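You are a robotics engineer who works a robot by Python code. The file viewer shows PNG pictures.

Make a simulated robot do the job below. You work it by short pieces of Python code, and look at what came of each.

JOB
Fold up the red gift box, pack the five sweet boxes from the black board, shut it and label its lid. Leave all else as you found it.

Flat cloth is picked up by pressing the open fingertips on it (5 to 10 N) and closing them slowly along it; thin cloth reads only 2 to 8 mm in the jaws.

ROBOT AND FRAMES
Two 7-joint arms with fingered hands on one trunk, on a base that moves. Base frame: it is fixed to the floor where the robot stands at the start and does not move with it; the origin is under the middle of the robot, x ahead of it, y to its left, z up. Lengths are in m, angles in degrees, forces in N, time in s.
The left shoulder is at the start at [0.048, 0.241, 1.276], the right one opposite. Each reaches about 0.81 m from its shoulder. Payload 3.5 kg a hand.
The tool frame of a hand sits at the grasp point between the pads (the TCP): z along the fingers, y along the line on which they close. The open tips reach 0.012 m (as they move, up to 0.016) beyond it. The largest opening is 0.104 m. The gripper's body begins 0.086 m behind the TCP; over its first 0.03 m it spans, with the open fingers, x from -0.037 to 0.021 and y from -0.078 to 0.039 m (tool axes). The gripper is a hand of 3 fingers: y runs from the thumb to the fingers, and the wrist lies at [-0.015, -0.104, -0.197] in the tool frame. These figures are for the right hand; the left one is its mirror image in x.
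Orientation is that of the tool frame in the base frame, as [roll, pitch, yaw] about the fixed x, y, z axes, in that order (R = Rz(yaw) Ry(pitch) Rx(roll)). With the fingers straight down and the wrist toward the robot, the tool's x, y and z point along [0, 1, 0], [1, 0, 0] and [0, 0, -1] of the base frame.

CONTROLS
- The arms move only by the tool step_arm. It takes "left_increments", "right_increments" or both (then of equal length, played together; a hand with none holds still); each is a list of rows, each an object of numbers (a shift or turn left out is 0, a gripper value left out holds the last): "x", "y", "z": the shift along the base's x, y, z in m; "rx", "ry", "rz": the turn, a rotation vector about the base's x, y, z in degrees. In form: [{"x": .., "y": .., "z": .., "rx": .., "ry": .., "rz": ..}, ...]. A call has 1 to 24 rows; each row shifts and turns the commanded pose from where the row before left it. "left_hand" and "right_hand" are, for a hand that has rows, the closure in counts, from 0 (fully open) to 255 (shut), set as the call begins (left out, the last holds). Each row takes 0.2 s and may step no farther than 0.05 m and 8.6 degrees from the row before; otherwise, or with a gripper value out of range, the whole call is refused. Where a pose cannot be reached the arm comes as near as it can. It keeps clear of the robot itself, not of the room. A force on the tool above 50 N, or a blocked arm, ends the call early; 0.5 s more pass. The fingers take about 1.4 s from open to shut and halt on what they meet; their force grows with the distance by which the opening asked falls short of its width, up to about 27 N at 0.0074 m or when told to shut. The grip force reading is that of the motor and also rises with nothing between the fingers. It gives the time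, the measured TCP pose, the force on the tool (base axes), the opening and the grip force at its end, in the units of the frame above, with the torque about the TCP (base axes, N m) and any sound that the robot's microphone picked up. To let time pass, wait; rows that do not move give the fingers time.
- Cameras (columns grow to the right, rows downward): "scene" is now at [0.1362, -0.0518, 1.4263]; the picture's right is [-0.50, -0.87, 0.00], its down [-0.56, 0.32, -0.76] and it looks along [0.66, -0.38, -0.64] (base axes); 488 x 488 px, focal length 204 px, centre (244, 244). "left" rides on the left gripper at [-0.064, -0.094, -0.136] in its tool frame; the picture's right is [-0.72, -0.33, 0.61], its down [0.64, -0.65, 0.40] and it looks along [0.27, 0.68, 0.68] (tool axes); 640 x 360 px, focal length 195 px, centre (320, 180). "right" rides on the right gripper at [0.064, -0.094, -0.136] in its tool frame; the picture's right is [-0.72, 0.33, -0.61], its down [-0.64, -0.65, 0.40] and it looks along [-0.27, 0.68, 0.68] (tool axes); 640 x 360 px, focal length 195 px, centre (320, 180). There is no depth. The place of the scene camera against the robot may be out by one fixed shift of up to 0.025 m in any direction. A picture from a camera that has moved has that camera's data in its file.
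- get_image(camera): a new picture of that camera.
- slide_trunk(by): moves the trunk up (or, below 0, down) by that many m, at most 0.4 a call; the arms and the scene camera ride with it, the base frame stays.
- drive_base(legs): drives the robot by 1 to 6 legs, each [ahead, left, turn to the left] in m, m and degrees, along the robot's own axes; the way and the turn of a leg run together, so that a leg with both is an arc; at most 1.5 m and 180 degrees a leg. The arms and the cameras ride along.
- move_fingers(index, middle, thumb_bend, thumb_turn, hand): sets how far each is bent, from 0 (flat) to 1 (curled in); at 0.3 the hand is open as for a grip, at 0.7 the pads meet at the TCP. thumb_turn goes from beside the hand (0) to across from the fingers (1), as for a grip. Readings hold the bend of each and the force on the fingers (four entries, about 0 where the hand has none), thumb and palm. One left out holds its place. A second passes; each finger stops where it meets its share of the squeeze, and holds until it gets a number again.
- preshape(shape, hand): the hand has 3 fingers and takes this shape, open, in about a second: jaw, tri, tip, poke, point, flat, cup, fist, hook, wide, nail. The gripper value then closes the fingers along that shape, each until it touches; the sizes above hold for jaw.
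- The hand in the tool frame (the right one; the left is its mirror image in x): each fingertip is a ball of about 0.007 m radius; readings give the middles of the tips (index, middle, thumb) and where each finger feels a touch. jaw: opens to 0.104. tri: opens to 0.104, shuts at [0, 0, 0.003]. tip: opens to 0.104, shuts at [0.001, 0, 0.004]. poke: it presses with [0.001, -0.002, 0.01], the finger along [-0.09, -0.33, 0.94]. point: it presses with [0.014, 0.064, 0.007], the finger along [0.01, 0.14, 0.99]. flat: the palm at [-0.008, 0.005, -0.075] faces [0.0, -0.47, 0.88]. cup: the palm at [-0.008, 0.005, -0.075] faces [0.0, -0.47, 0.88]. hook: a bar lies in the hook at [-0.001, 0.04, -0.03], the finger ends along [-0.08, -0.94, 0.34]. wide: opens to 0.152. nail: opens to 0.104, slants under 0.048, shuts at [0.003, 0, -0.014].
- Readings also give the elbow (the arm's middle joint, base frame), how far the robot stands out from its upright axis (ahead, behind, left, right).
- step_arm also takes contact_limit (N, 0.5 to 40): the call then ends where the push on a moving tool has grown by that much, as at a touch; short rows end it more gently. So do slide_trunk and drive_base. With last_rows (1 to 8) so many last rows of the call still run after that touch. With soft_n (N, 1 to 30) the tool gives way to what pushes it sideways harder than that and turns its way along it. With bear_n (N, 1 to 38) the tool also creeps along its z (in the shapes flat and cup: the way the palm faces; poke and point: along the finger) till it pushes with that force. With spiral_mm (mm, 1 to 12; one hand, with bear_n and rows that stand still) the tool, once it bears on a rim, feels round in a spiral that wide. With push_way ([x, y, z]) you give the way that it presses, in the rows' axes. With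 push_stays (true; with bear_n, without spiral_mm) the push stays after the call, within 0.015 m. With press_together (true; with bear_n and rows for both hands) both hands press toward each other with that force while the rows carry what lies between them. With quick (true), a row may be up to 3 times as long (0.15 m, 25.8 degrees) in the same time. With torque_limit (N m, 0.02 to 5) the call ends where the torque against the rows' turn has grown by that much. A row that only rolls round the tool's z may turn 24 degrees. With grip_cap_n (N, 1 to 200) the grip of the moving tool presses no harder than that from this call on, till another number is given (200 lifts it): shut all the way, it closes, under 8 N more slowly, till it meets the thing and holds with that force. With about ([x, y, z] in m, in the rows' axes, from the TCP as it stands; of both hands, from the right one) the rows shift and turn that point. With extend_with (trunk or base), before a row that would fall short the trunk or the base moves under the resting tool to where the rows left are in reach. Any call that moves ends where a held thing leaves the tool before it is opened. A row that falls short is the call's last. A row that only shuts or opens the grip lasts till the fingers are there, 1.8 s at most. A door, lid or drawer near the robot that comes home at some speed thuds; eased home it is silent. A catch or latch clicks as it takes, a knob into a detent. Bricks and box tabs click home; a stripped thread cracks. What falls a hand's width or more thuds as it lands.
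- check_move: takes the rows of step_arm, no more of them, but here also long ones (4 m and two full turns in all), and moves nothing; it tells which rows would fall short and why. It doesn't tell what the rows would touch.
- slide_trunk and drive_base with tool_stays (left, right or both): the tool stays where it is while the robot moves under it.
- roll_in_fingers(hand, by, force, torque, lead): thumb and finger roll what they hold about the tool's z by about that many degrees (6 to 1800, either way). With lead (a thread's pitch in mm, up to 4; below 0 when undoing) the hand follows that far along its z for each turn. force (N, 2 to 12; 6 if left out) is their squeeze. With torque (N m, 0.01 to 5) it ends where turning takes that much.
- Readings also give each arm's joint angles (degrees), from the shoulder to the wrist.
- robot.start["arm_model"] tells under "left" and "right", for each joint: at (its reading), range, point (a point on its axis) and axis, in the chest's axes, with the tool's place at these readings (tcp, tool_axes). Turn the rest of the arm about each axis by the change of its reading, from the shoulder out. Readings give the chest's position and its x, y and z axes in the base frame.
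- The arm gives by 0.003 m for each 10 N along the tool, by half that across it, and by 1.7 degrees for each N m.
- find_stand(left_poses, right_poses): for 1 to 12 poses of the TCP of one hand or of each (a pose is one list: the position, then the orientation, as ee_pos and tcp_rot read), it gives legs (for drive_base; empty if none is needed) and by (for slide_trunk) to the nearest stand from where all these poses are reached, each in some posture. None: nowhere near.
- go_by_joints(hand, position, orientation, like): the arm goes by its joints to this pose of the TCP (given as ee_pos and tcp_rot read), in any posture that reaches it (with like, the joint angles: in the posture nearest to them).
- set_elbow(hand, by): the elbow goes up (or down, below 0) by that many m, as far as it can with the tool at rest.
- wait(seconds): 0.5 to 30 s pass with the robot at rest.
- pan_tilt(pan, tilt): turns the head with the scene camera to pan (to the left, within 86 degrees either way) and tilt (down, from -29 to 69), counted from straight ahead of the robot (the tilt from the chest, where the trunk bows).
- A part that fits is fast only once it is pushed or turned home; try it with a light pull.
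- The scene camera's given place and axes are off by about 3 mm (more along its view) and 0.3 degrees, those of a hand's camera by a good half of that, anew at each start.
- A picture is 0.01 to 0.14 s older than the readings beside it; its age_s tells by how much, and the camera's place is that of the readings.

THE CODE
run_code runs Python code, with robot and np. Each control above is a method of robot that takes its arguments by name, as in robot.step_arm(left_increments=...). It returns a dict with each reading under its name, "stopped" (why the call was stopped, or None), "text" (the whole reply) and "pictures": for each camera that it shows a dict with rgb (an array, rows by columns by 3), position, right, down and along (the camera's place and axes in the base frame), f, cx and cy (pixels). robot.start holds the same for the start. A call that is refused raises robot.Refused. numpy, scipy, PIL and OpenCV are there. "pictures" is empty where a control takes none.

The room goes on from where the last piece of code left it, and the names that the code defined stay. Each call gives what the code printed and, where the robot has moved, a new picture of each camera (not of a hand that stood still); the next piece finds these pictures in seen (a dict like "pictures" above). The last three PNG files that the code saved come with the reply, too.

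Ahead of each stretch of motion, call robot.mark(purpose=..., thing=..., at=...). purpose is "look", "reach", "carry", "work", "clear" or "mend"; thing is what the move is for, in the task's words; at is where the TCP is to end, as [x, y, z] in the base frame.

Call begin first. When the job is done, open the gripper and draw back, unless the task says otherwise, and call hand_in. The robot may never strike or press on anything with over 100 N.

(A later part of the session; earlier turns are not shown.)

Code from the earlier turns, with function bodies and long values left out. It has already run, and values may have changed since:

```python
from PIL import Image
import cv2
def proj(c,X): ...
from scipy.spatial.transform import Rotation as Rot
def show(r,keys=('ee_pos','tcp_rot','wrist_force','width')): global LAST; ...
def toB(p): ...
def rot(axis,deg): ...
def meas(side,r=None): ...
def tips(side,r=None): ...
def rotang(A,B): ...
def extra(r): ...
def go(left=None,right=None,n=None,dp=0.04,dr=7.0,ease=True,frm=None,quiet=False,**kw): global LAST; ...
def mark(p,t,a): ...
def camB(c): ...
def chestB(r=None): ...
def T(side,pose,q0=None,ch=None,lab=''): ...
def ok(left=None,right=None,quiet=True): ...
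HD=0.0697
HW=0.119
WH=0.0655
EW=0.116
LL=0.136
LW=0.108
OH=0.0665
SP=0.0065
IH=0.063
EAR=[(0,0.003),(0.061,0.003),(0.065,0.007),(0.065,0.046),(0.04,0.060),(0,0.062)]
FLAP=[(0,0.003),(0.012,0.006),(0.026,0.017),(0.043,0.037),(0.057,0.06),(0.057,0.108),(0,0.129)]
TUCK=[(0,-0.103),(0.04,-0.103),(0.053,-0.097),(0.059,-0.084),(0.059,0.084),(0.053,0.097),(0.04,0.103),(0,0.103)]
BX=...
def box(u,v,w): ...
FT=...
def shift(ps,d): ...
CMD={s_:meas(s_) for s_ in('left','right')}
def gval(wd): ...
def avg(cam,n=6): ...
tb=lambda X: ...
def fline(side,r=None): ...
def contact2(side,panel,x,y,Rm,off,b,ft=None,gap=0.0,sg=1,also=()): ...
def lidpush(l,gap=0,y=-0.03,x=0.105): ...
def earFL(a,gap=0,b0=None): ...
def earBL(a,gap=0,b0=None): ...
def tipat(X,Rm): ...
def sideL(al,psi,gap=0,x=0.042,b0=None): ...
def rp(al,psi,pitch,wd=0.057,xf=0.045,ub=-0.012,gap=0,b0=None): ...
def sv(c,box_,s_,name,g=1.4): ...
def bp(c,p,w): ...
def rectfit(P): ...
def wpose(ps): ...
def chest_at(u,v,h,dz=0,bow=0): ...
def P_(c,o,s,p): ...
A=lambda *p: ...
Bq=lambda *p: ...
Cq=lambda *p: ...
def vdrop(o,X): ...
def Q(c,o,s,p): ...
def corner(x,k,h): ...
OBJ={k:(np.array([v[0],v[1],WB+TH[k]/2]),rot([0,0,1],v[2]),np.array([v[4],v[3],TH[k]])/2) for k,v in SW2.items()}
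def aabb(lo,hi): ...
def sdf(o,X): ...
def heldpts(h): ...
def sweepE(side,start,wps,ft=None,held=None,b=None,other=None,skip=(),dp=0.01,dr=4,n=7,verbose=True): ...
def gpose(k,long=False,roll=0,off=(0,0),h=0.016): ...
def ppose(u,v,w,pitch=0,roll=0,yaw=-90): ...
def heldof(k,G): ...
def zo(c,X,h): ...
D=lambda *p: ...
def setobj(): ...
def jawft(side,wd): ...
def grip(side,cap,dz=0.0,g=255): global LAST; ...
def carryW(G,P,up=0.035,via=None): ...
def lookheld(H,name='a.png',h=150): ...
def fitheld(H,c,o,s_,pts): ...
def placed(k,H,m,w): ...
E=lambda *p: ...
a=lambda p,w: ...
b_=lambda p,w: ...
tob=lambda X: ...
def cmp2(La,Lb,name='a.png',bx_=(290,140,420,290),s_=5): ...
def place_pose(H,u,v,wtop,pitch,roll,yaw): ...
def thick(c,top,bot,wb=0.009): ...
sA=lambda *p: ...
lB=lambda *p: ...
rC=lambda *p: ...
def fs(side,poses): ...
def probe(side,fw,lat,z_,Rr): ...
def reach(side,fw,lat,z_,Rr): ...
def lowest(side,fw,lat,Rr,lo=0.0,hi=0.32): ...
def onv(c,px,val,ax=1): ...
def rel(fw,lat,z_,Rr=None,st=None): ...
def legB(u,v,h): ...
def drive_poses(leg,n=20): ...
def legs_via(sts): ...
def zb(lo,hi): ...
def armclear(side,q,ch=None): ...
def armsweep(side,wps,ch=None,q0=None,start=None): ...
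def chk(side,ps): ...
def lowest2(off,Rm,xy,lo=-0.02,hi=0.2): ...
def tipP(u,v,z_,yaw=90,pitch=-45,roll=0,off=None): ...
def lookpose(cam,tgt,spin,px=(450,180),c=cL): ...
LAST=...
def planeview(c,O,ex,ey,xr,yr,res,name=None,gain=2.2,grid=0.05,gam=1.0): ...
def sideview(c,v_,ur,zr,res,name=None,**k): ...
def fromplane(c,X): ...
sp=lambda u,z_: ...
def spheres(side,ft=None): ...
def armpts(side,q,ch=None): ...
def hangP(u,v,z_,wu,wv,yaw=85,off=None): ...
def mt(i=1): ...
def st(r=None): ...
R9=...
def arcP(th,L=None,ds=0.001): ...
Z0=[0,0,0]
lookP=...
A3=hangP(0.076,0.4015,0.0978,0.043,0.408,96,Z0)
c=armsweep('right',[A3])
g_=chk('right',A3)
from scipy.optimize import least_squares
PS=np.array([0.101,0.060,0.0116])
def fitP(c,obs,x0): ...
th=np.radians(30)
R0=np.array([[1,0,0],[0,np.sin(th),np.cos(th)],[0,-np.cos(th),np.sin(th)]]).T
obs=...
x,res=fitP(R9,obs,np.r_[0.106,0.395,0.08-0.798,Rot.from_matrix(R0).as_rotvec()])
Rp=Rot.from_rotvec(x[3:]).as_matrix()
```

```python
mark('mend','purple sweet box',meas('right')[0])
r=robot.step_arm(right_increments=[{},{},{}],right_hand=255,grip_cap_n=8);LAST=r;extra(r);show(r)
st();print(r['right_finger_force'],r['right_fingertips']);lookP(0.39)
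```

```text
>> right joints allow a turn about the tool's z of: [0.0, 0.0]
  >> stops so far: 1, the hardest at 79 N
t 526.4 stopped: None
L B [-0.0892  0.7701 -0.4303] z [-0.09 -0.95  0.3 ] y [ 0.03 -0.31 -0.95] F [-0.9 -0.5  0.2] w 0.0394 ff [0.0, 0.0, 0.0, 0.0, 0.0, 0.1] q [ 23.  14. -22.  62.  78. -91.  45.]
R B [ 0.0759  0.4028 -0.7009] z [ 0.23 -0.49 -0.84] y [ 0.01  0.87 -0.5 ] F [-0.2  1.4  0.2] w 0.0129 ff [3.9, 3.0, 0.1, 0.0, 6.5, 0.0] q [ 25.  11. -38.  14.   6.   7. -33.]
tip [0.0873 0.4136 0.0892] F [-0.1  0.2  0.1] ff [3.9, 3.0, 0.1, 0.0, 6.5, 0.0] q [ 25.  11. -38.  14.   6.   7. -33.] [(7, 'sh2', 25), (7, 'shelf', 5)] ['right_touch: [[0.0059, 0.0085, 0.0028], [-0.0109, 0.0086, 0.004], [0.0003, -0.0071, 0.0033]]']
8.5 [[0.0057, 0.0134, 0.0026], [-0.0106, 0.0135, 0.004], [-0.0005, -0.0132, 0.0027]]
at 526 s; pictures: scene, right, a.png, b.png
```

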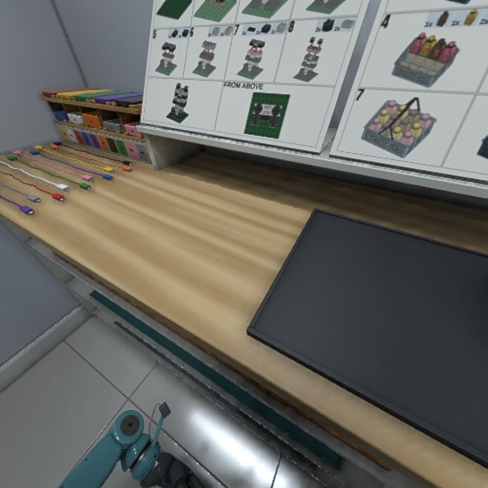

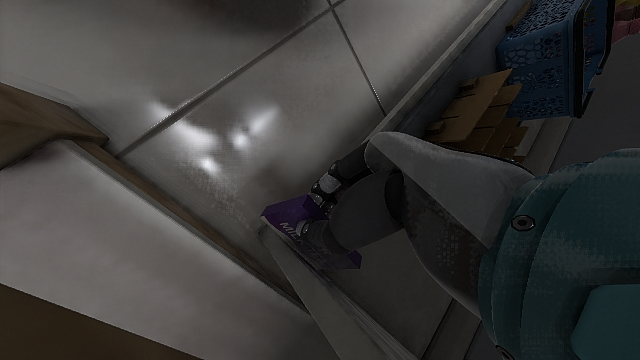

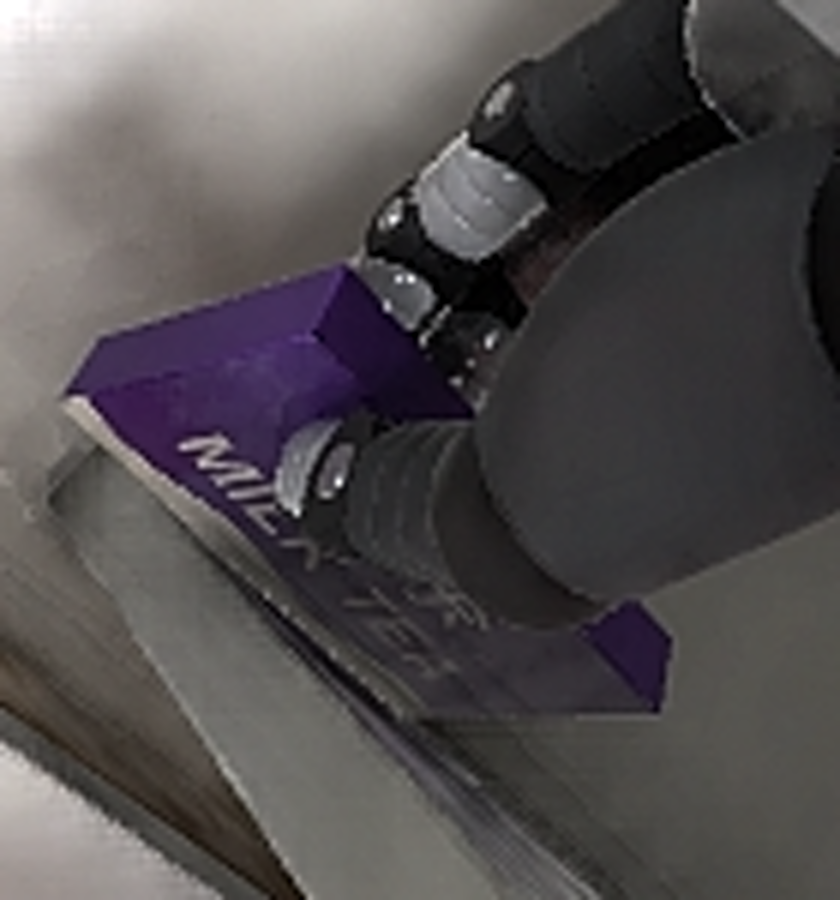

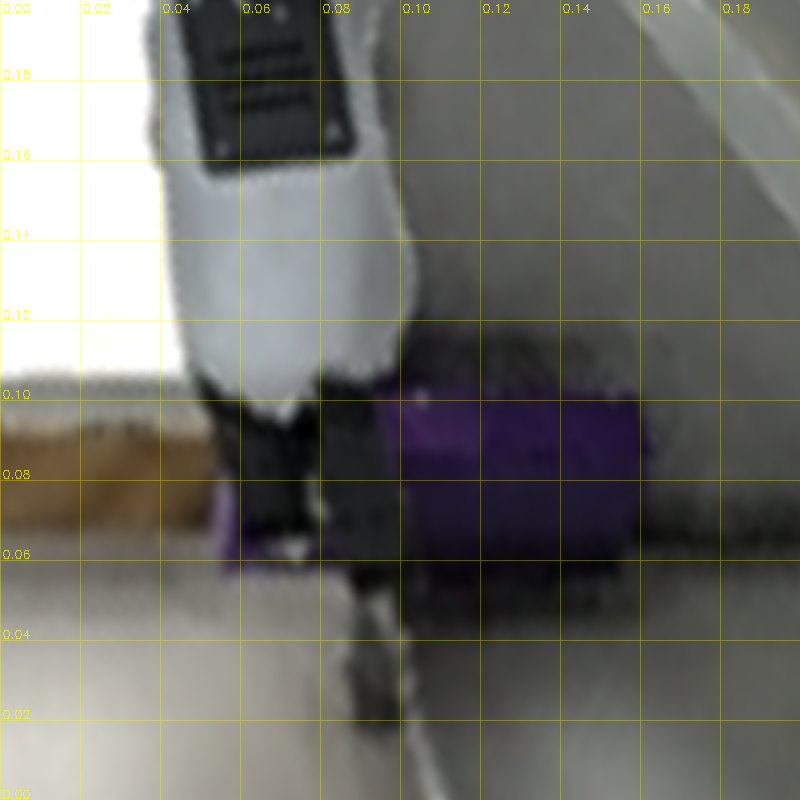

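```python
OBJ.pop('purple',None)
CMD['right']=A3
P0=R9
L1=shift(A3,[-0.002,0.006,0.010]);L2=shift(A3,[-0.006,0.02,0.02])
c=armsweep('right',[L1,L2]);sweepE('right',meas('right'),[L1,L2],ft=jawft('right',0.013))
if c>3:
    mark('carry','purple sweet box',L2[0])
    go(None,[L1,L2],n=7)
    st();print(LAST['right_fingertips']);lookP(0.42)
    a=np.clip(P0['rgb'][150:300,250:390]*2.2,0,255).astype(np.uint8);b=np.clip(R9['rgb'][150:300,250:390]*2.2,0,255).astype(np.uint8)
    Image.fromarray(cv2.resize(np.hstack([a,b]),None,fx=4,fy=4,interpolation=cv2.INTER_CUBIC)).save('c.png')
```

```text
right arm [(4, 'leg', 12), (24, 'sh2', 25), (24, 'shelf', 4)] q end [ 12.  15. -25.  43.   3.  -9. -41.] emax 0.0
[(7, 'sh2', 'wrist', '1/4'), (13, 'side', 'wrist', '1/4'), (31, 'sh1', 'middletip', '1/4'), (40, 'railL', 'cam', '1/4'), (48, 'railU', 'wrist', '2/4'), (49, 'leg', 'cam', '1/4'), (60, 'tshelf', 'thumbtip', '1/4')]
  >> right joints allow a turn about the tool's z of: [30.0, -50.0]
  >> stops so far: 1, the hardest at 79 N
right err mm [-0.   0.9 -0.4] deg 0.4
t 528.2 stopped: None
L B [-0.0892  0.7701 -0.4302] z [-0.09 -0.95  0.3 ] y [ 0.03 -0.31 -0.95] F [-0.  -0.2 -0.8] w 0.0394 ff [0.0, 0.0, 0.0, 0.1, 0.0, 0.0] q [ 23.  14. -22.  62.  78. -91.  45.]
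R B [ 0.07    0.4224 -0.6806] z [ 0.23 -0.49 -0.84] y [ 0.01  0.87 -0.5 ] F [ 0.7 -0.4 -0.4] w 0.0129 ff [4.0, 2.8, 0.0, 0.0, 6.5, 0.0] q [ 12.  15. -27.  43.   2. -10. -38.]
tip [0.0832 0.4332 0.1106] F [ 0.7 -0.4 -0.4] ff [4.0, 2.8, 0.0, 0.0, 6.5, 0.0] q [ 12.  15. -27.  43.   2. -10. -38.] [(7, 'leg', 12), (22, 'sh2', 25)] ['right_touch: [[0.0054, 0.0084, 0.0034], [-0.0113, 0.0079, 0.0038], [-0.0001, -0.0067, 0.0037]]']
[[0.0057, 0.0134, 0.0026], [-0.0126, 0.0129, 0.0035], [-0.0005, -0.0132, 0.0027]]
at 528 s; pictures: scene, right, a.png, b.png, c.png
```

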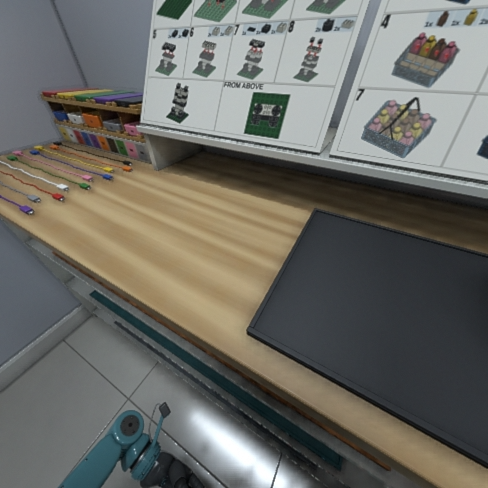

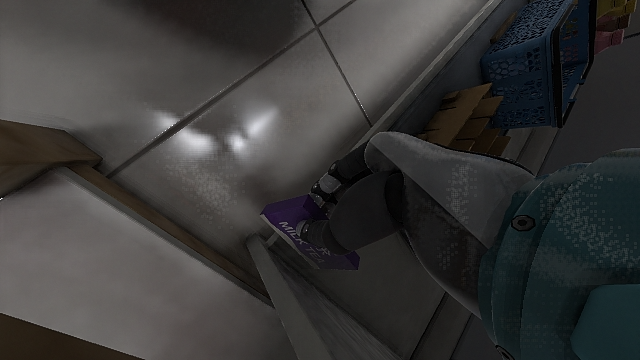

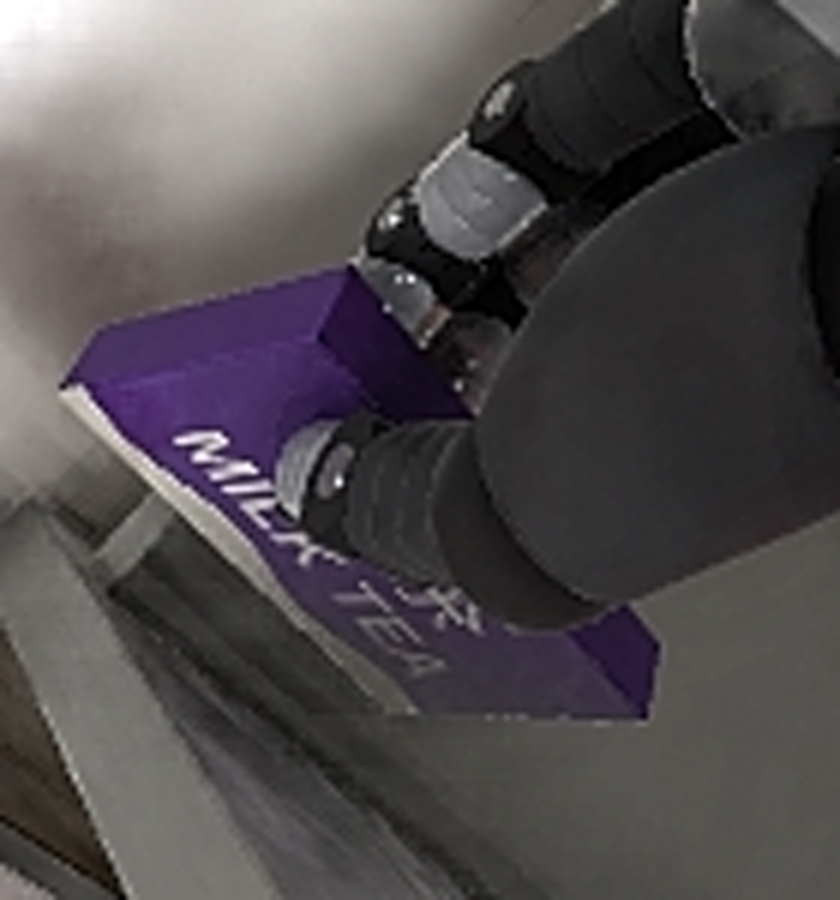

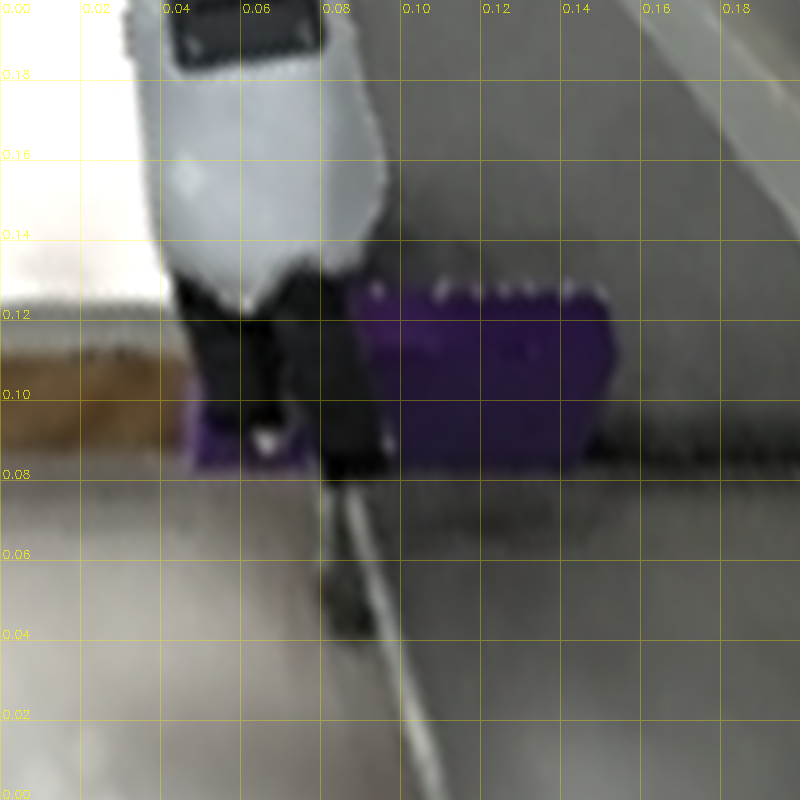

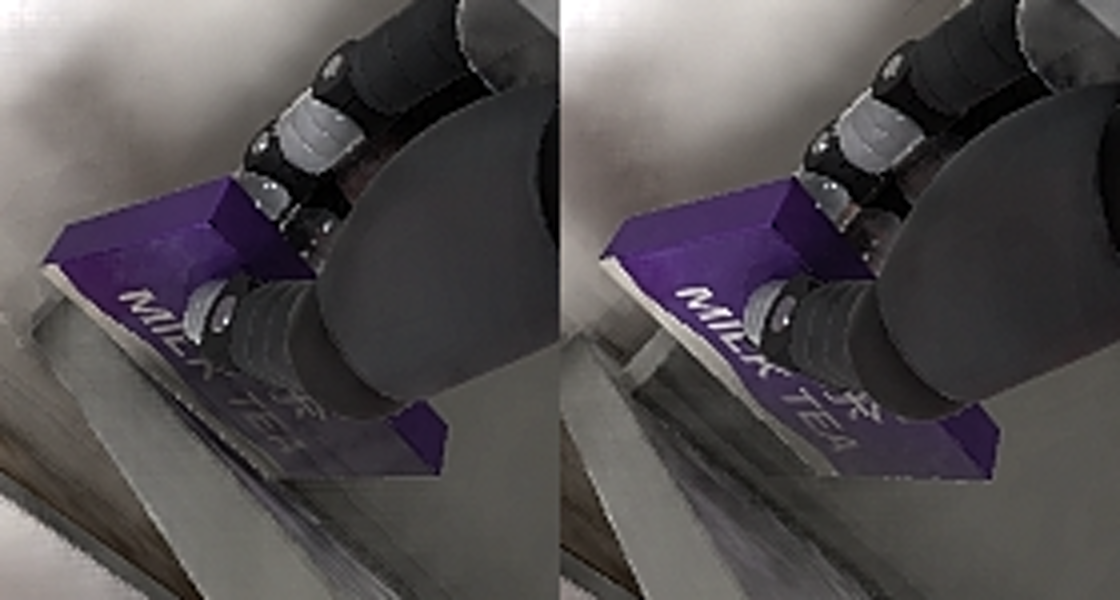

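```python
P1=R9
r=robot.wait(seconds=2.0);LAST=r;st();print(LAST['right_fingertips'])
P2=avg('right',8)
a=np.clip(P1['rgb'][150:300,250:390]*2.2,0,255).astype(np.uint8);b=np.clip(P2['rgb'][150:300,250:390]*2.2,0,255).astype(np.uint8)
Image.fromarray(cv2.resize(np.hstack([a,b]),None,fx=4,fy=4,interpolation=cv2.INTER_CUBIC)).save('c.png')
def flow(Pa,Pb,pts,h=6):
    out=[]
    for x_,y_ in pts:
        X,Y=int(250+x_/6),int(150+y_/6)
        A=cv2.resize(Pa['rgb'][Y-h:Y+h,X-h:X+h].astype(np.float32),None,fx=8,fy=8,interpolation=cv2.INTER_CUBIC)
        B_=cv2.resize(Pb['rgb'][Y-h-4:Y+h+4,X-h-4:X+h+4].astype(np.float32),None,fx=8,fy=8,interpolation=cv2.INTER_CUBIC)
        m=cv2.matchTemplate(B_,A,cv2.TM_CCOEFF_NORMED);_,mx,_,l=cv2.minMaxLoc(m);out.append((l[0]/8-4,l[1]/8-4,round(mx,2)))
    return out
print(flow(P0,P1,[(215,460),(380,610),(430,665),(330,335)]));print(flow(P1,P2,[(215,460),(380,610),(430,665),(330,335)]))
obs=[((-1,1,-1),(353,265)),((-1,1,1),(322,337)),((-1,-1,1),(58,391)),((-1,-1,-1),(103,325)),((1,1,1),(648,720)),((1,1,-1),(661,648)),((1,-1,1),(418,713))]
x,res=fitP(P1,obs,np.r_[0.10,0.415,0.1-0.798,Rot.from_matrix(R0).as_rotvec()])
Rp=Rot.from_rotvec(x[3:]).as_matrix();print(x[:3]+[0,0,0.798],Rp.T.round(2),res)
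print('tips in plate',((tips('right')-x[:3])@Rp).round(4))
```

```text
tip [0.0834 0.4329 0.1105] F [ 0.2  0.1 -0.4] ff [4.0, 2.8, 0.0, 0.1, 6.5, 0.1] q [ 13.  15. -27.  43.   2. -10. -38.] [(8, 'leg', 12), (22, 'sh2', 25)] ['right_touch: [[0.0059, 0.0085, 0.0024], [-0.0118, 0.0076, 0.0043], [-0.0004, -0.0066, 0.0025]]']
[[0.0057, 0.0134, 0.0026], [-0.0126, 0.0129, 0.0035], [-0.0005, -0.0132, 0.0027]]
[(-0.625, -0.875, 0.92), (-1.875, -0.75, 0.67), (-1.5, -0.125, 0.63), (0.5, 0.375, 0.96)]
[(0.0, 0.0, 0.99), (0.0, 0.0, 0.99), (0.0, 0.0, 0.96), (0.0, 0.0, 1.0)]
[0.1019 0.4097 0.0939] [[ 1.   -0.02 -0.  ]
 [ 0.01  0.49  0.87]
 [-0.02 -0.87  0.49]] [-0.5  1.  -0.5 -1.2  1.3 -0.7 -0.2  1.8  1.5 -0.7  1.4  1.1 -3.3 -1.3]
tips in plate [[-0.037   0.0221 -0.012 ]
 [-0.019   0.0257 -0.0116]
 [-0.0308  0.0237  0.0146]]
at 530 s; pictures: scene, c.png
```

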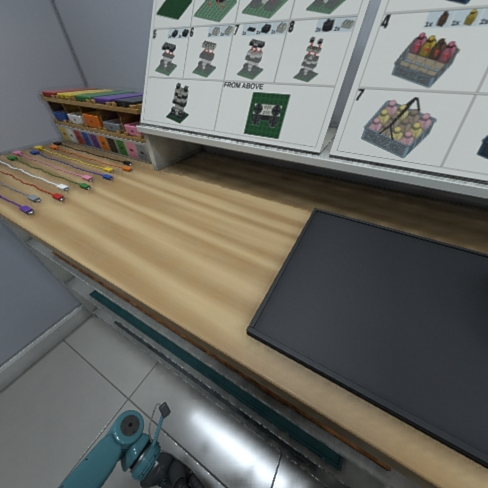

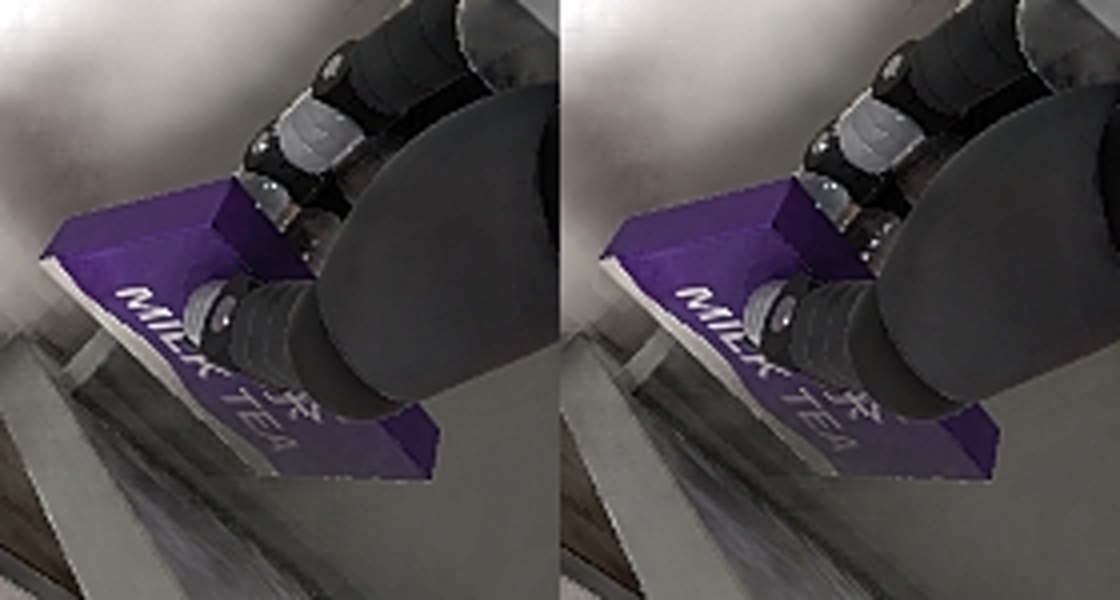

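```python
OBJ['purple']=(x[:3].copy(),Rp.copy(),PS/2);HP=heldof('purple',meas('right'));OBJ.pop('purple')
print(HP[0].round(4),HP[1].T.round(2))
legs,poses=legs_via([(-0.308,0.632,30),(-0.44,0.73,30)]);print(np.round(legs,3))
b0=toB([*LAST['robot x, y, heading'][:2],0.798]);G=meas('right')
W_=[shift(G,[p[0]-b0[0],p[1]-b0[1],0]) for p in poses[1::2]]
sweepE('right',G,W_,ft=LAST['right_fingertips'],held=HP)
print([armclear('right',LAST['right_joint angles'],chest_at(*p))[0] for p in poses[::2]])
print(min(armclear('left',LAST['left_joint angles'],chest_at(*p))[0] for p in poses[::2]))
```

```text
[-0.0247  0.0013  0.0331] [[-0.97 -0.01  0.24]
 [-0.24 -0.01 -0.97]
 [ 0.01 -1.    0.01]]
[[ 0.013  0.054 -0.05 ]
 [-0.065  0.151  0.   ]]
[(13, 'sh1', 'held', '1/23'), (13, 'sh2', 'flange', '1/23'), (15, 'side', 'held', '1/23'), (42, 'gtray', 'held', '13/23'), (55, 'tshelf', 'held', '1/23'), (57, 'railU', 'wrist', '1/23'), (58, 'leg', 'cam', '1/23')]
[(8, 'leg', 12), (11, 'leg', 12), (16, 'leg', 12), (22, 'leg', 12), (28, 'leg', 12), (34, 'sh2', 25), (35, 'sh2', 25), (50, 'leg', 12), (67, 'leg', 12), (84, 'leg', 12), (102, 'leg', 12), (122, 'leg', 12)]
(164, 'sh3', 25)
at 530 s; pictures: none, as the robot has not moved
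```

```python
mark('carry','purple sweet box',W_[-1][0])
r=robot.drive_base(legs=legs);LAST=r;extra(r);show(r)
st();print(LAST['right_fingertips'],LAST['robot x, y, heading'])
P3=avg('right',8);print(flow(P1,P3,[(215,460),(380,610),(430,665),(330,335)]));sv(P3,(250,150,390,300),4,'a.png',2.0)
```

```text
>> stops so far: 1, the hardest at 79 N
t 532.3 stopped: None
L B [-0.2332  0.9187 -0.43  ] z [-0.1  -0.95  0.3 ] y [ 0.03 -0.31 -0.95] F [-0.8  0.6 -0.6] w 0.0394 ff [0.1, 0.0, 0.0, 0.0, 0.0, 0.1] q [ 23.  14. -22.  62.  78. -91.  45.]
R B [-0.0742  0.5697 -0.6801] z [ 0.23 -0.49 -0.84] y [ 0.02  0.87 -0.5 ] F [-0.4 -0.2  0.3] w 0.0129 ff [4.0, 2.9, 0.0, 0.1, 6.5, 0.0] q [ 12.  15. -27.  43.   2. -10. -38.]
tip [-0.0609  0.5805  0.1111] F [-0.4 -0.2  0.3] ff [4.0, 2.9, 0.0, 0.1, 6.5, 0.0] q [ 12.  15. -27.  43.   2. -10. -38.] [(128, 'leg', 12), (157, 'sh2', 25)] ['right_touch: [[0.0058, 0.0079, 0.0024], [-0.0112, 0.0086, 0.004], [-0.0004, -0.0065, 0.0032]]']
[[0.0057, 0.0134, 0.0026], [-0.0126, 0.0129, 0.0035], [-0.0005, -0.0132, 0.0027]] [0.0509, 0.3173, 35.6]
[(0.0, 0.0, 0.98), (0.0, 0.0, 0.96), (0.0, 0.0, 0.96), (0.0, -0.125, 0.98)]
at 532 s; pictures: scene, right, left, a.png
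```

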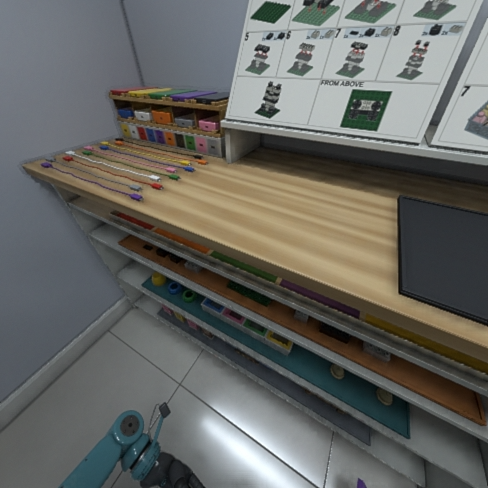

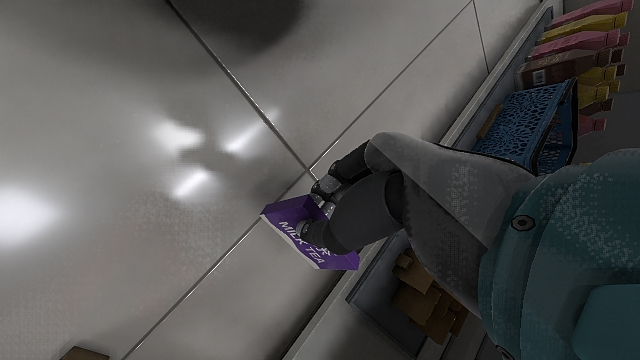

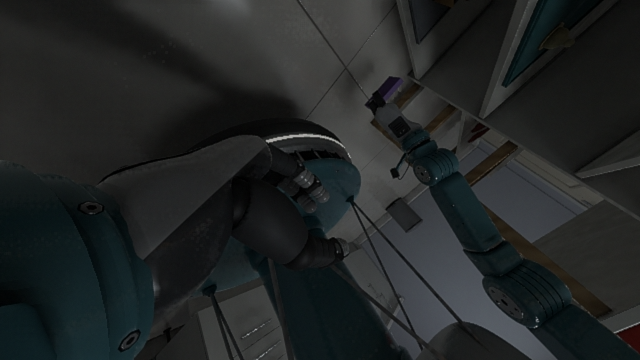

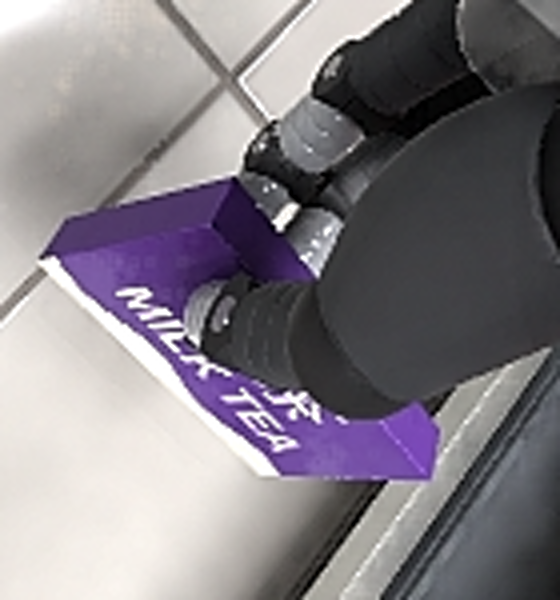

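```python
print('HD,HW,WH,EW,LL,LW,OH,SP,IH',HD,HW,WH,EW,LL,LW,OH,SP,IH);print('FLAP',FLAP);print('TUCK',TUCK);print('EAR',EAR)
def chestUp(u,v,h):
    Rz=rot([0,0,1],h);return (np.array([u,v,0])+Rz@[0.048,0,0]+[0,0,0.478],Rz)
s0=robot.start;print(s0['chest position'],s0['chest axes'],s0['robot x, y, heading'],s0['trunk travel left (down, up)'])
def platepose(yaw,tilt,up,cu=0.007,cv=0.0,wlow=0.033):
    # yaw: horizontal direction (box frame) from the plate's low edge to the pinched edge; up=+1 label up
    d=rot([0,0,1],yaw+BX['yaw'])@[1,0,0];ey=d*np.cos(np.radians(tilt))+np.array([0,0,np.sin(np.radians(tilt))])
    ez=up*(-d*np.sin(np.radians(tilt))+np.array([0,0,np.cos(np.radians(tilt))]));ex=np.cross(ey,ez);Rp_=np.c_[ex,ey,ez]
    low=box(cu,cv,0)-d*0.030;low[2]=wlow
    c=low+ey*0.030+up*ez*0.0058
    Rm=Rp_@HP[1].T;return (c-Rm@HP[0],Rm)
for stand in [(-0.45,0.22,0),(-0.40,0.36,-10)]:
  ch=chestUp(*stand);print(stand)
  for up in(1,-1):
    for yaw in(180,135,90,-90,-135):
        ps=platepose(yaw,50,up)
        print('up',up,'yaw',yaw,end=' ');sweepE('right',ps,[],ft=LAST['right_fingertips'],held=HP,skip=('green','orange','blue','yellow'),n=2)
        T('right',ps,q0=[20,30,0,90,0,0,0],ch=ch)
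```

```text
HD,HW,WH,EW,LL,LW,OH,SP,IH 0.0697 0.119 0.0655 0.116 0.136 0.108 0.0665 0.0065 0.063
FLAP [(0, 0.003), (0.012, 0.006), (0.026, 0.017), (0.043, 0.037), (0.057, 0.06), (0.057, 0.108), (0, 0.129)]
TUCK [(0, -0.103), (0.04, -0.103), (0.053, -0.097), (0.059, -0.084), (0.059, 0.084), (0.053, 0.097), (0.04, 0.103), (0, 0.103)]
EAR [(0, 0.003), (0.061, 0.003), (0.065, 0.007), (0.065, 0.046), (0.04, 0.06), (0, 0.062)]
[0.0273, 0.0002, 1.2778] [[0.997, 0.0, -0.0774], [0.0, 1.0, 0.0], [0.0774, 0.0, 0.997]] [-0.0, -0.004, 0.1] [-0.372, 0.383]
(-0.45, 0.22, 0)
up 1 yaw 180 [(20, 'F', 'middle0', '1/1'), (24, 'B', 'held', '1/1')]
 [  68.   27. -101.  109. -118.   67.   80.] e 0.0 0.0 margin 35 elbow [-0.12 -0.13  0.37] wrist [-0.08  0.12  0.29]
up 1 yaw 135 [(0, 'B', 'held', '1/1'), (9, 'F', 'index1', '1/1')]
 [ 60.  19. -94. 109.  49. -81. -50.] e 0.0 0.0 margin 34 elbow [-0.13 -0.09  0.33] wrist [-0.12  0.18  0.29]
up 1 yaw 90 [(12, 'B', 'held', '1/1'), (14, 'lid', 'held', '1/1')]
 [ 54.   7. -86.  96.  43. -95. -12.] e 0.0 0.0 margin 20 elbow [-0.14 -0.03  0.3 ] wrist [-0.11  0.25  0.29]
up 1 yaw -90 [(-3, 'lid', 'index0', '1/1'), (-1, 'T', 'wrist', '1/1')]
 [  27.  -13.  -17.   80.    4. -115.  105.] e 0.015 3.9 margin 0 elbow [-0.22  0.05  0.23] wrist [0.04 0.15 0.29]
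up 1 yaw -135 [(-18, 'T', 'cam', '1/1'), (0, 'B', 'held', '1/1')]
 [  14.  -19.   -9.   98.   -6. -115.  139.] e 0.013 3.2 margin 0 elbow [-0.29  0.08  0.21] wrist [-0.01  0.11  0.29]
up -1 yaw 180 [(22, 'F', 'thumb1', '1/1'), (24, 'B', 'held', '1/1')]
 [ -19.  -18.  -39.   90.   77.   49. -107.] e 0.0 0.0 margin 5 elbow [-0.45  0.09  0.21] wrist [-0.24  0.28  0.16]
up -1 yaw 135 [(0, 'B', 'held', '1/1'), (15, 'lid', 'held', '1/1')]
 [ 26. -23. -57.  35. 117. 113. -79.] e 0.094 9.5 margin 0 elbow [-0.25  0.12  0.24] wrist [-0.12  0.4   0.16]
up -1 yaw 90 [(-24, 'DL', 'flange', '1/1'), (-5, 'lid', 'thumb0', '1/1')]
 [ 48. -23.  30.  10.  71. 115. -56.] e 0.228 8.4 margin 0 elbow [-0.16  0.08  0.31] wrist [0.05 0.4  0.16]
up -1 yaw -90 [(12, 'B', 'held', '1/1'), (14, 'lid', 'held', '1/1')]
 [ 39.  45. -86.  99.  -5.  19.  36.] e 0.0 0.0 margin 45 elbow [-0.23 -0.21  0.3 ] wrist [-0.12 -0.    0.16]
up -1 yaw -135 [(0, 'B', 'held', '1/1'), (14, 'F', 'thumb1', '1/1')]
 [-19.  10. -33. 112. -10. -13.  -3.] e 0.0 0.0 margin 32 elbow [-0.46 -0.06  0.19] wrist [-0.24  0.11  0.16]
(-0.4, 0.36, -10)
up 1 yaw 180 [(20, 'F', 'middle0', '1/1'), (24, 'B', 'held', '1/1')]
 [  55.   44.  -87.  119. -121.   73.   58.] e 0.0 0.0 margin 25 elbow [-0.21 -0.11  0.34] wrist [-0.08  0.12  0.29]
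up 1 yaw 135 [(0, 'B', 'held', '1/1'), (9, 'F', 'index1', '1/1')]
 [  63.   36. -101.  123.   48.  -74.  -59.] e 0.0 0.0 margin 21 elbow [-0.17 -0.08  0.36] wrist [-0.12  0.18  0.29]
up 1 yaw 90 [(12, 'B', 'held', '1/1'), (14, 'lid', 'held', '1/1')]
 [ 51.  24. -87. 116.  41. -94. -19.] e 0.0 0.0 margin 21 elbow [-0.17 -0.02  0.3 ] wrist [-0.11  0.25  0.29]
up 1 yaw -90 [(-3, 'lid', 'index0', '1/1'), (-1, 'T', 'wrist', '1/1')]
 [  20.  -23.    6.   92.  -28. -115.   65.] e 0.033 6.1 margin 0 elbow [-0.23  0.2   0.23] wrist [0.04 0.15 0.29]
up 1 yaw -135 [(-18, 'T', 'cam', '1/1'), (0, 'B', 'held', '1/1')]
 [  12.  -23.    8.  106.  -21. -115.  105.] e 0.035 7.6 margin 0 elbow [-0.27  0.21  0.21] wrist [-0.01  0.11  0.29]
up -1 yaw 180 [(22, 'F', 'thumb1', '1/1'), (24, 'B', 'held', '1/1')]
 [-42. -23. -14. 111.   2.   6. -45.] e 0.023 6.7 margin 0 elbow [-0.51  0.26  0.26] wrist [-0.24  0.28  0.16]
up -1 yaw 135 [(0, 'B', 'held', '1/1'), (15, 'lid', 'held', '1/1')]
 [ -4. -19. -44.  78.  86.  92. -99.] e 0.0 0.0 margin 4 elbow [-0.35  0.23  0.2 ] wrist [-0.12  0.4   0.16]
up -1 yaw 90 [(-24, 'DL', 'flange', '1/1'), (-5, 'lid', 'thumb0', '1/1')]
 [ 36. -23. -12.  22. 100. 115. -66.] e 0.13 6.2 margin 0 elbow [-0.17  0.2   0.27] wrist [0.05 0.4  0.16]
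up -1 yaw -90 [(12, 'B', 'held', '1/1'), (14, 'lid', 'held', '1/1')]
 [ 30.  54. -73.  95. -26.  42.  51.] e 0.0 0.0 margin 49 elbow [-0.31 -0.13  0.31] wrist [-0.12 -0.    0.16]
up -1 yaw -135 [(0, 'B', 'held', '1/1'), (14, 'F', 'thumb1', '1/1')]
 [-18.  36. -34. 118.   4.  -4.   2.] e 0.0 0.0 margin 26 elbow [-0.46 -0.04  0.23] wrist [-0.24  0.11  0.16]
at 532 s; pictures: none, as the robot has not moved
```

```python
G=meas('right')
mark('carry','purple sweet box',G[0]+[0,0,0.372])
r=robot.slide_trunk(by=0.372);LAST=r;extra(r);show(r)
print(LAST['right_fingertips'],LAST['robot x, y, heading'],r['trunk travel left (down, up)'],chestB())
CMD['right']=meas('right');CMD['left']=meas('left')
P3=avg('right',6);print(flow(P1,P3,[(215,460),(380,610),(430,665),(330,335)]));print(FT)
```

```text
>> right hand out of reach, approached as far as the arm can: row 1
  >> stops so far: 1, the hardest at 79 N
t 535.5 stopped: None
L B [-0.2318  0.9187 -0.2118] z [-0.1  -0.95  0.3 ] y [ 0.03 -0.31 -0.95] F [-0.3  0.2  0.5] w 0.0394 ff [0.1, 0.0, 0.0, 0.1, 0.1, 0.1] q [ 29.   8. -24.  30.  78. -93.  36.]
R B [-0.0741  0.5707 -0.4623] z [ 0.23 -0.49 -0.84] y [ 0.01  0.87 -0.5 ] F [-0.4 -0.6 -0.8] w 0.0111 ff [3.6, 3.2, 0.0, 0.1, 6.7, 0.0] q [ 16.  14. -48.  25.  24.  -8. -41.]
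[[0.0056, 0.0126, 0.0035], [-0.0112, 0.0124, 0.0042], [-0.0005, -0.0132, 0.0027]] [0.0504, 0.3176, 35.6] [-0.219, 0.535] (array([-0.373 ,  0.7623,  0.3264]), array([[ 0.8512, -0.4946,  0.1755],
       [ 0.4844,  0.8691,  0.0998],
       [-0.2019,  0.    ,  0.9794]]))
[(0.0, 0.0, 0.98), (0.0, 1.0, 0.82), (-0.125, 1.125, 0.88), (-0.5, -0.875, 0.93)]
{'flatR': [[0.0116, 0.0955, -0.022], [-0.0103, 0.1058, -0.0194], [0.04, 0.057, -0.0464]], 'shutR': [[0.006, 0.007, 0.004], [-0.011, 0.007, 0.004], [0, -0.008, 0.003]], 'flatL': [[-0.0116, 0.0955, -0.022], [0.0103, 0.1058, -0.0194], [-0.04, 0.057, -0.0464]], 'shutL': [[-0.006, 0.007, 0.004], [0.011, 0.007, 0.004], [-0.0, -0.008, 0.003]], 'padL': [[-0.0067, 0.0434, 0.0036], [0.0101, 0.0419, 0.0043], [-0.04, 0.057, -0.0464]]}
at 536 s; pictures: scene, right, left
```

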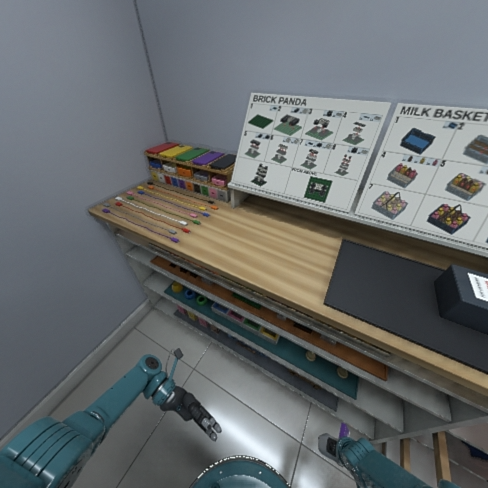

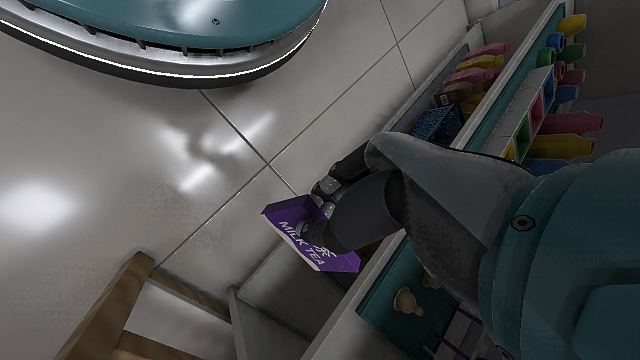

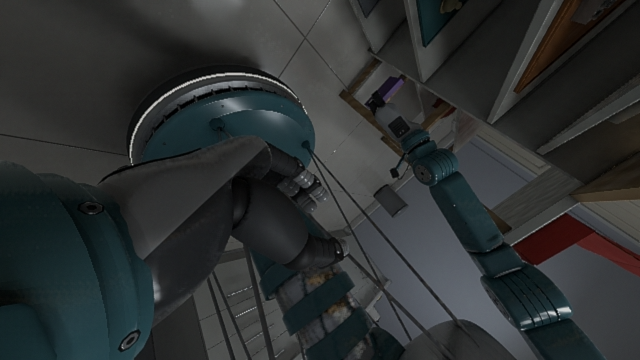

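```python
P3=avg('right',10)
a=np.clip(P1['rgb'][150:300,250:390]*2.2,0,255).astype(np.uint8)
sv(P3,(250,150,390,300),6,'a.png',2.2)
print(LAST['text'])
```

```text
time_s: 535.5
left_ee_pos: [0.2366, 0.5282, 0.5862]
left_tcp_rot: [-72.4, 3.4, -178.7]
left_wrist_force: [-0.3, 0.2, 0.5]
left_wrist_torque: [0.0, 0.0, -0.01]
left_width: 0.0394
left_finger_force: 0.1
left_shape: jaw
left_bend: [0.55, 0.55, 0.55, 1.0]
left_finger forces: [0.1, 0.0, 0.0, 0.1, 0.1, 0.1]
left_fingertips: [[-0.0064, 0.0266, 0.0031], [0.0117, 0.0278, 0.0045], [0.0001, -0.0284, 0.0027]]
left_joint angles: [28.6, 7.7, -24.1, 30.5, 77.8, -93.2, 35.9]
left_elbow: [0.0637, 0.6558, 0.8428]
right_ee_pos: [0.4295, 0.1984, 0.3357]
right_tcp_rot: [-149.5, 11.9, -168.1]
right_wrist_force: [-0.3, -0.6, -0.8]
right_wrist_torque: [-0.01, 0.0, -0.02]
right_width: 0.0111
right_finger_force: 7.8
right_shape: jaw
right_bend: [0.66, 0.66, 0.66, 1.0]
right_finger forces: [3.6, 3.2, 0.0, 0.1, 6.7, 0.0]
right_fingertips: [[0.0056, 0.0126, 0.0035], [-0.0112, 0.0124, 0.0042], [-0.0005, -0.0132, 0.0027]]
right_touch: [[0.0064, 0.0078, 0.0044], [-0.0111, 0.0062, 0.0032], [-0.0003, -0.007, 0.003]]
right_joint angles: [15.8, 14.3, -48.2, 24.8, 24.5, -7.8, -41.4]
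right_elbow: [0.3315, 0.1535, 0.823]
right hand out of reach, approached as far as the arm can: row 1
trunk travel left (down, up): [-0.219, 0.535]
robot x, y, heading: [0.0504, 0.3176, 35.6]
stands out: [0.443, 0.24, 0.332, 0.368]
chest position: [0.1124, 0.358, 1.1244]
chest axes: [[0.7964, 0.57, -0.2019], [-0.582, 0.8132, 0.0], [0.1642, 0.1175, 0.9794]]
head pan, tilt: [-0.1, 42.1]
stops so far: 1, the hardest at 79 N
at 536 s; pictures: a.png
```

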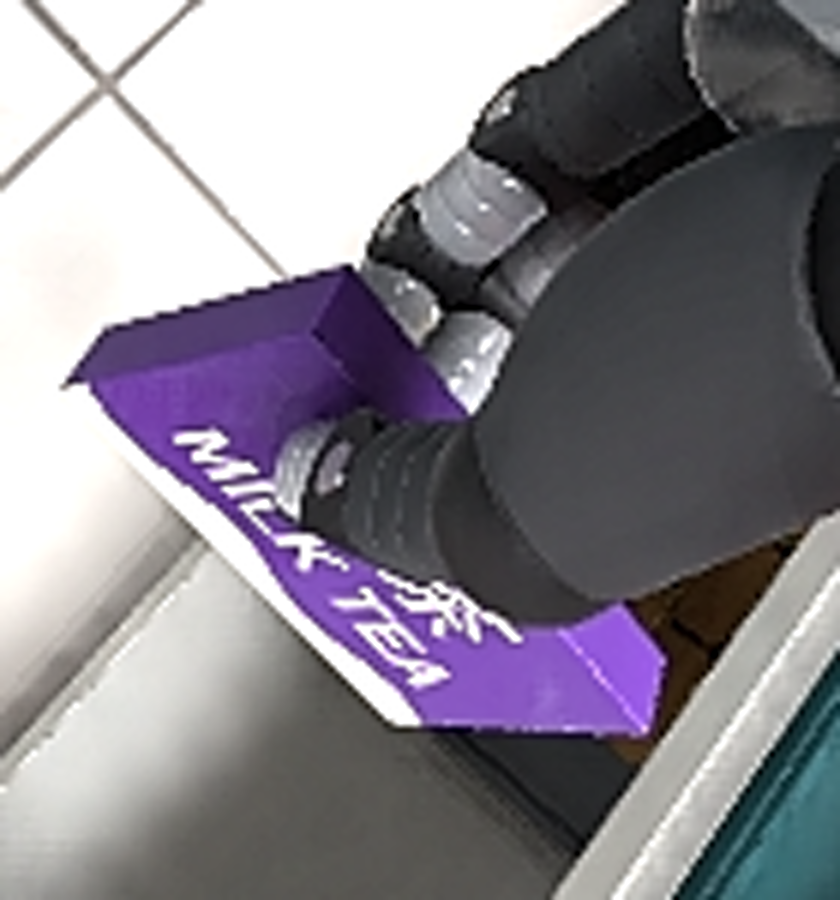

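```python
DP=np.array([0,0.88,0.47]);DP/=np.linalg.norm(DP);NP_=np.array([0,-DP[2],DP[1]])
def padR(side,yaw,slant,tw):
    # fingers point forward turned inward by yaw, down by slant; palm faces inward; tw>0 turns the palm down
    m=1 if side=='right' else -1
    d=np.array([np.cos(np.radians(yaw))*np.cos(np.radians(slant)),m*np.sin(np.radians(yaw))*np.cos(np.radians(slant)),-np.sin(np.radians(slant))])
    n=np.array([-np.sin(np.radians(yaw)),m*np.cos(np.radians(yaw)),0]);n=rot(d,-m*tw)@n
    return np.c_[np.cross(d,n),d,n]@np.c_[np.cross(DP,NP_),DP,NP_].T
def paddle(side,tip,Rm,i=1):
    return (np.array(tip)-Rm@np.array(FT['flatR' if side=='right' else 'flatL'][i]),Rm)
b0=toB([*LAST['robot x, y, heading'][:2],0.798]);h0=LAST['robot x, y, heading'][2]-5.95;print(b0,h0)
Rcar=platepose(125,58,1)[1]
RC=rel(0.33,-0.10,0.96-0.153,Rcar)
Lt=rel(0.38,0.24,1.0-0.153,padR('left',45,25,0));LC=paddle('left',Lt[0],Lt[1])
armsweep('right',[RC]);armsweep('left',[LC])
sweepE('right',meas('right'),[RC],ft=LAST['right_fingertips'],held=HP);sweepE('left',meas('left'),[LC])
print(ok([LC],[RC]));T('right',RC,q0=[50,10,-80,100,45,-85,-40]);T('left',LC,q0=[20,30,0,100,0,0,0])
print(rotang(meas('right')[1],RC[1]),rotang(meas('left')[1],LC[1]))
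```

```text
[-0.4388  0.7286  0.    ] 29.650000000000002
right arm [(39, 'table2', 12), (50, 'OL', 12), (51, 'F', 12)] q end [ 62.  31. -76. 138.  53. -99. -36.] emax 0.0
left arm [(277, 'shelf', 25), (294, 'sh4', 25), (314, 'sh3', 25)] q end [-29.  40.  34. 127. 115. -75.  26.] emax 0.0
[(85, 'sh2', 'held', '1/54'), (92, 'sh3', 'held', '25/54'), (93, 'shelf', 'held', '52/54'), (114, 'sh4', 'held', '44/54'), (147, 'board', 'held', '51/54'), (148, 'rim', 'held', '51/54'), (184, 'side', 'held', '1/54')]
[(225, 'shelf', 'cam', '3/37'), (233, 'sh4', 'cam', '1/37'), (252, 'sh3', 'cam', '1/37'), (371, 'sh2', 'index0', '1/37'), (388, 'board', 'thumbtip', '1/37'), (389, 'rim', 'thumbtip', '1/37'), (512, 'floor', 'middle0', '1/37')]
True
 [ 79.  32. -92. 138.  58. -87. -27.] e 0.0 0.0 margin 6 elbow [0.05 0.57 0.22] wrist [-0.14  0.77  0.23]
 [-27.  38.  34. 127. 113. -77.  27.] e 0.0 0.0 margin 17 elbow [-0.68  1.09  0.13] wrist [-0.44  1.24  0.17]
64.93362441720478 72.1123826190612
at 536 s; pictures: scene
```

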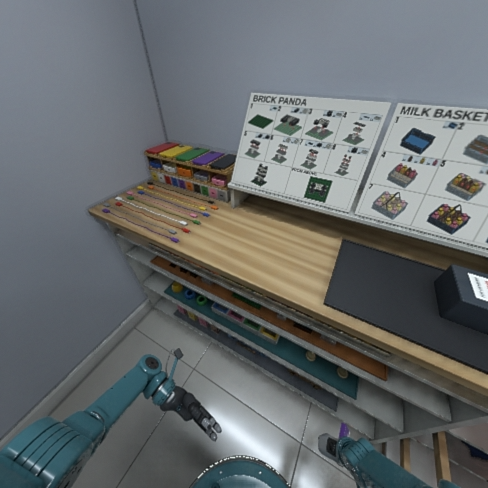

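```python
G=meas('right');R1=(G[0]+[-0.03,0.02,0.14],G[1])
armsweep('right',[R1])
mark('carry','purple sweet box',R1[0])
go([LC],[R1],frm='meas',dp=0.035,dr=6)
P3=avg('right',4);print(LAST['right_width'],LAST['right_finger forces'])
if not LAST['stopped'] and LAST['right_width']>0.008:
    mark('carry','purple sweet box',R1[0]+[0,0,0.153])
    r=robot.slide_trunk(by=0.153);LAST=r;extra(r);show(r)
    CMD['right']=meas('right');CMD['left']=meas('left')
    print(r['trunk travel left (down, up)'],LAST['right_fingertips'])
    RC=rel(0.36,-0.10,0.96,Rcar)
    armsweep('right',[RC]);sweepE('right',meas('right'),[RC],ft=LAST['right_fingertips'],held=HP)
sv(avg('right',6),(250,150,390,300),4,'a.png',2.0)
```

```text
right arm [(71, 'table2', 12), (96, 'F', 12), (96, 'leg', 12)] q end [-12.  31. -31.  94.   4. -47. -27.] emax 0.0
  >> left joints allow a turn about the tool's z of: [180.0, -160.0]
  >> right joints allow a turn about the tool's z of: [40.0, -180.0]
  >> stops so far: 1, the hardest at 79 N
left err mm [-0.4 -1.  -0.1] deg 0.4
right err mm [-1.1 -1.9  0.7] deg 0.0
t 539.4 stopped: None
L B [-0.3148  1.0786  0.0938] z [ 0.18 -0.96 -0.2 ] y [ 0.9   0.25 -0.37] F [ 0.2  0.5 -0.6] w 0.0394 ff [0.0, 0.1, 0.0, 0.1, 0.1, 0.1] q [-22.  31.  36. 127. 109. -85.  30.]
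R B [-0.1052  0.5888 -0.3216] z [ 0.23 -0.49 -0.84] y [ 0.01  0.87 -0.5 ] F [-0.1  0.4 -0.3] w 0.0111 ff [3.5, 3.2, 0.0, 0.0, 6.5, 0.1] q [-12.  31. -31.  94.   4. -47. -28.]
0.0111 [3.5, 3.2, 0.0, 0.0, 6.5, 0.1]
  >> stops so far: 1, the hardest at 79 N
t 541.9 stopped: None
L B [-0.3147  1.0781  0.2465] z [ 0.18 -0.96 -0.2 ] y [ 0.9   0.25 -0.37] F [-0.1  0.2  0.6] w 0.0394 ff [0.1, 0.1, 0.0, 0.2, 0.0, 0.1] q [-22.  39.  27. 121. 110. -78.  31.]
R B [-0.1039  0.5899 -0.1686] z [ 0.23 -0.48 -0.84] y [ 0.01  0.87 -0.5 ] F [-0.6 -0.1  0.1] w 0.0111 ff [3.6, 3.2, 0.1, 0.1, 6.6, 0.0] q [ -9.  33. -38.  90.   9. -48. -25.]
[-0.372, 0.382] [[0.0056, 0.0126, 0.0035], [-0.0112, 0.0124, 0.0042], [-0.0005, -0.0132, 0.0027]]
right arm [(118, 'DL', 12), (163, 'lid', 12), (166, 'T', 12)] q end [ 61.  32. -74. 124.  59. -92. -47.] emax 0.0
[(60, 'shelf', 'held', '26/42'), (88, 'rim', 'held', '28/42'), (90, 'board', 'held', '27/42'), (95, 'sh4', 'held', '24/42'), (123, 'sh3', 'held', '1/42'), (204, 'table', 'cam', '1/42'), (207, 'table2', 'cam', '1/42')]
at 542 s; pictures: scene, right, left, a.png
```

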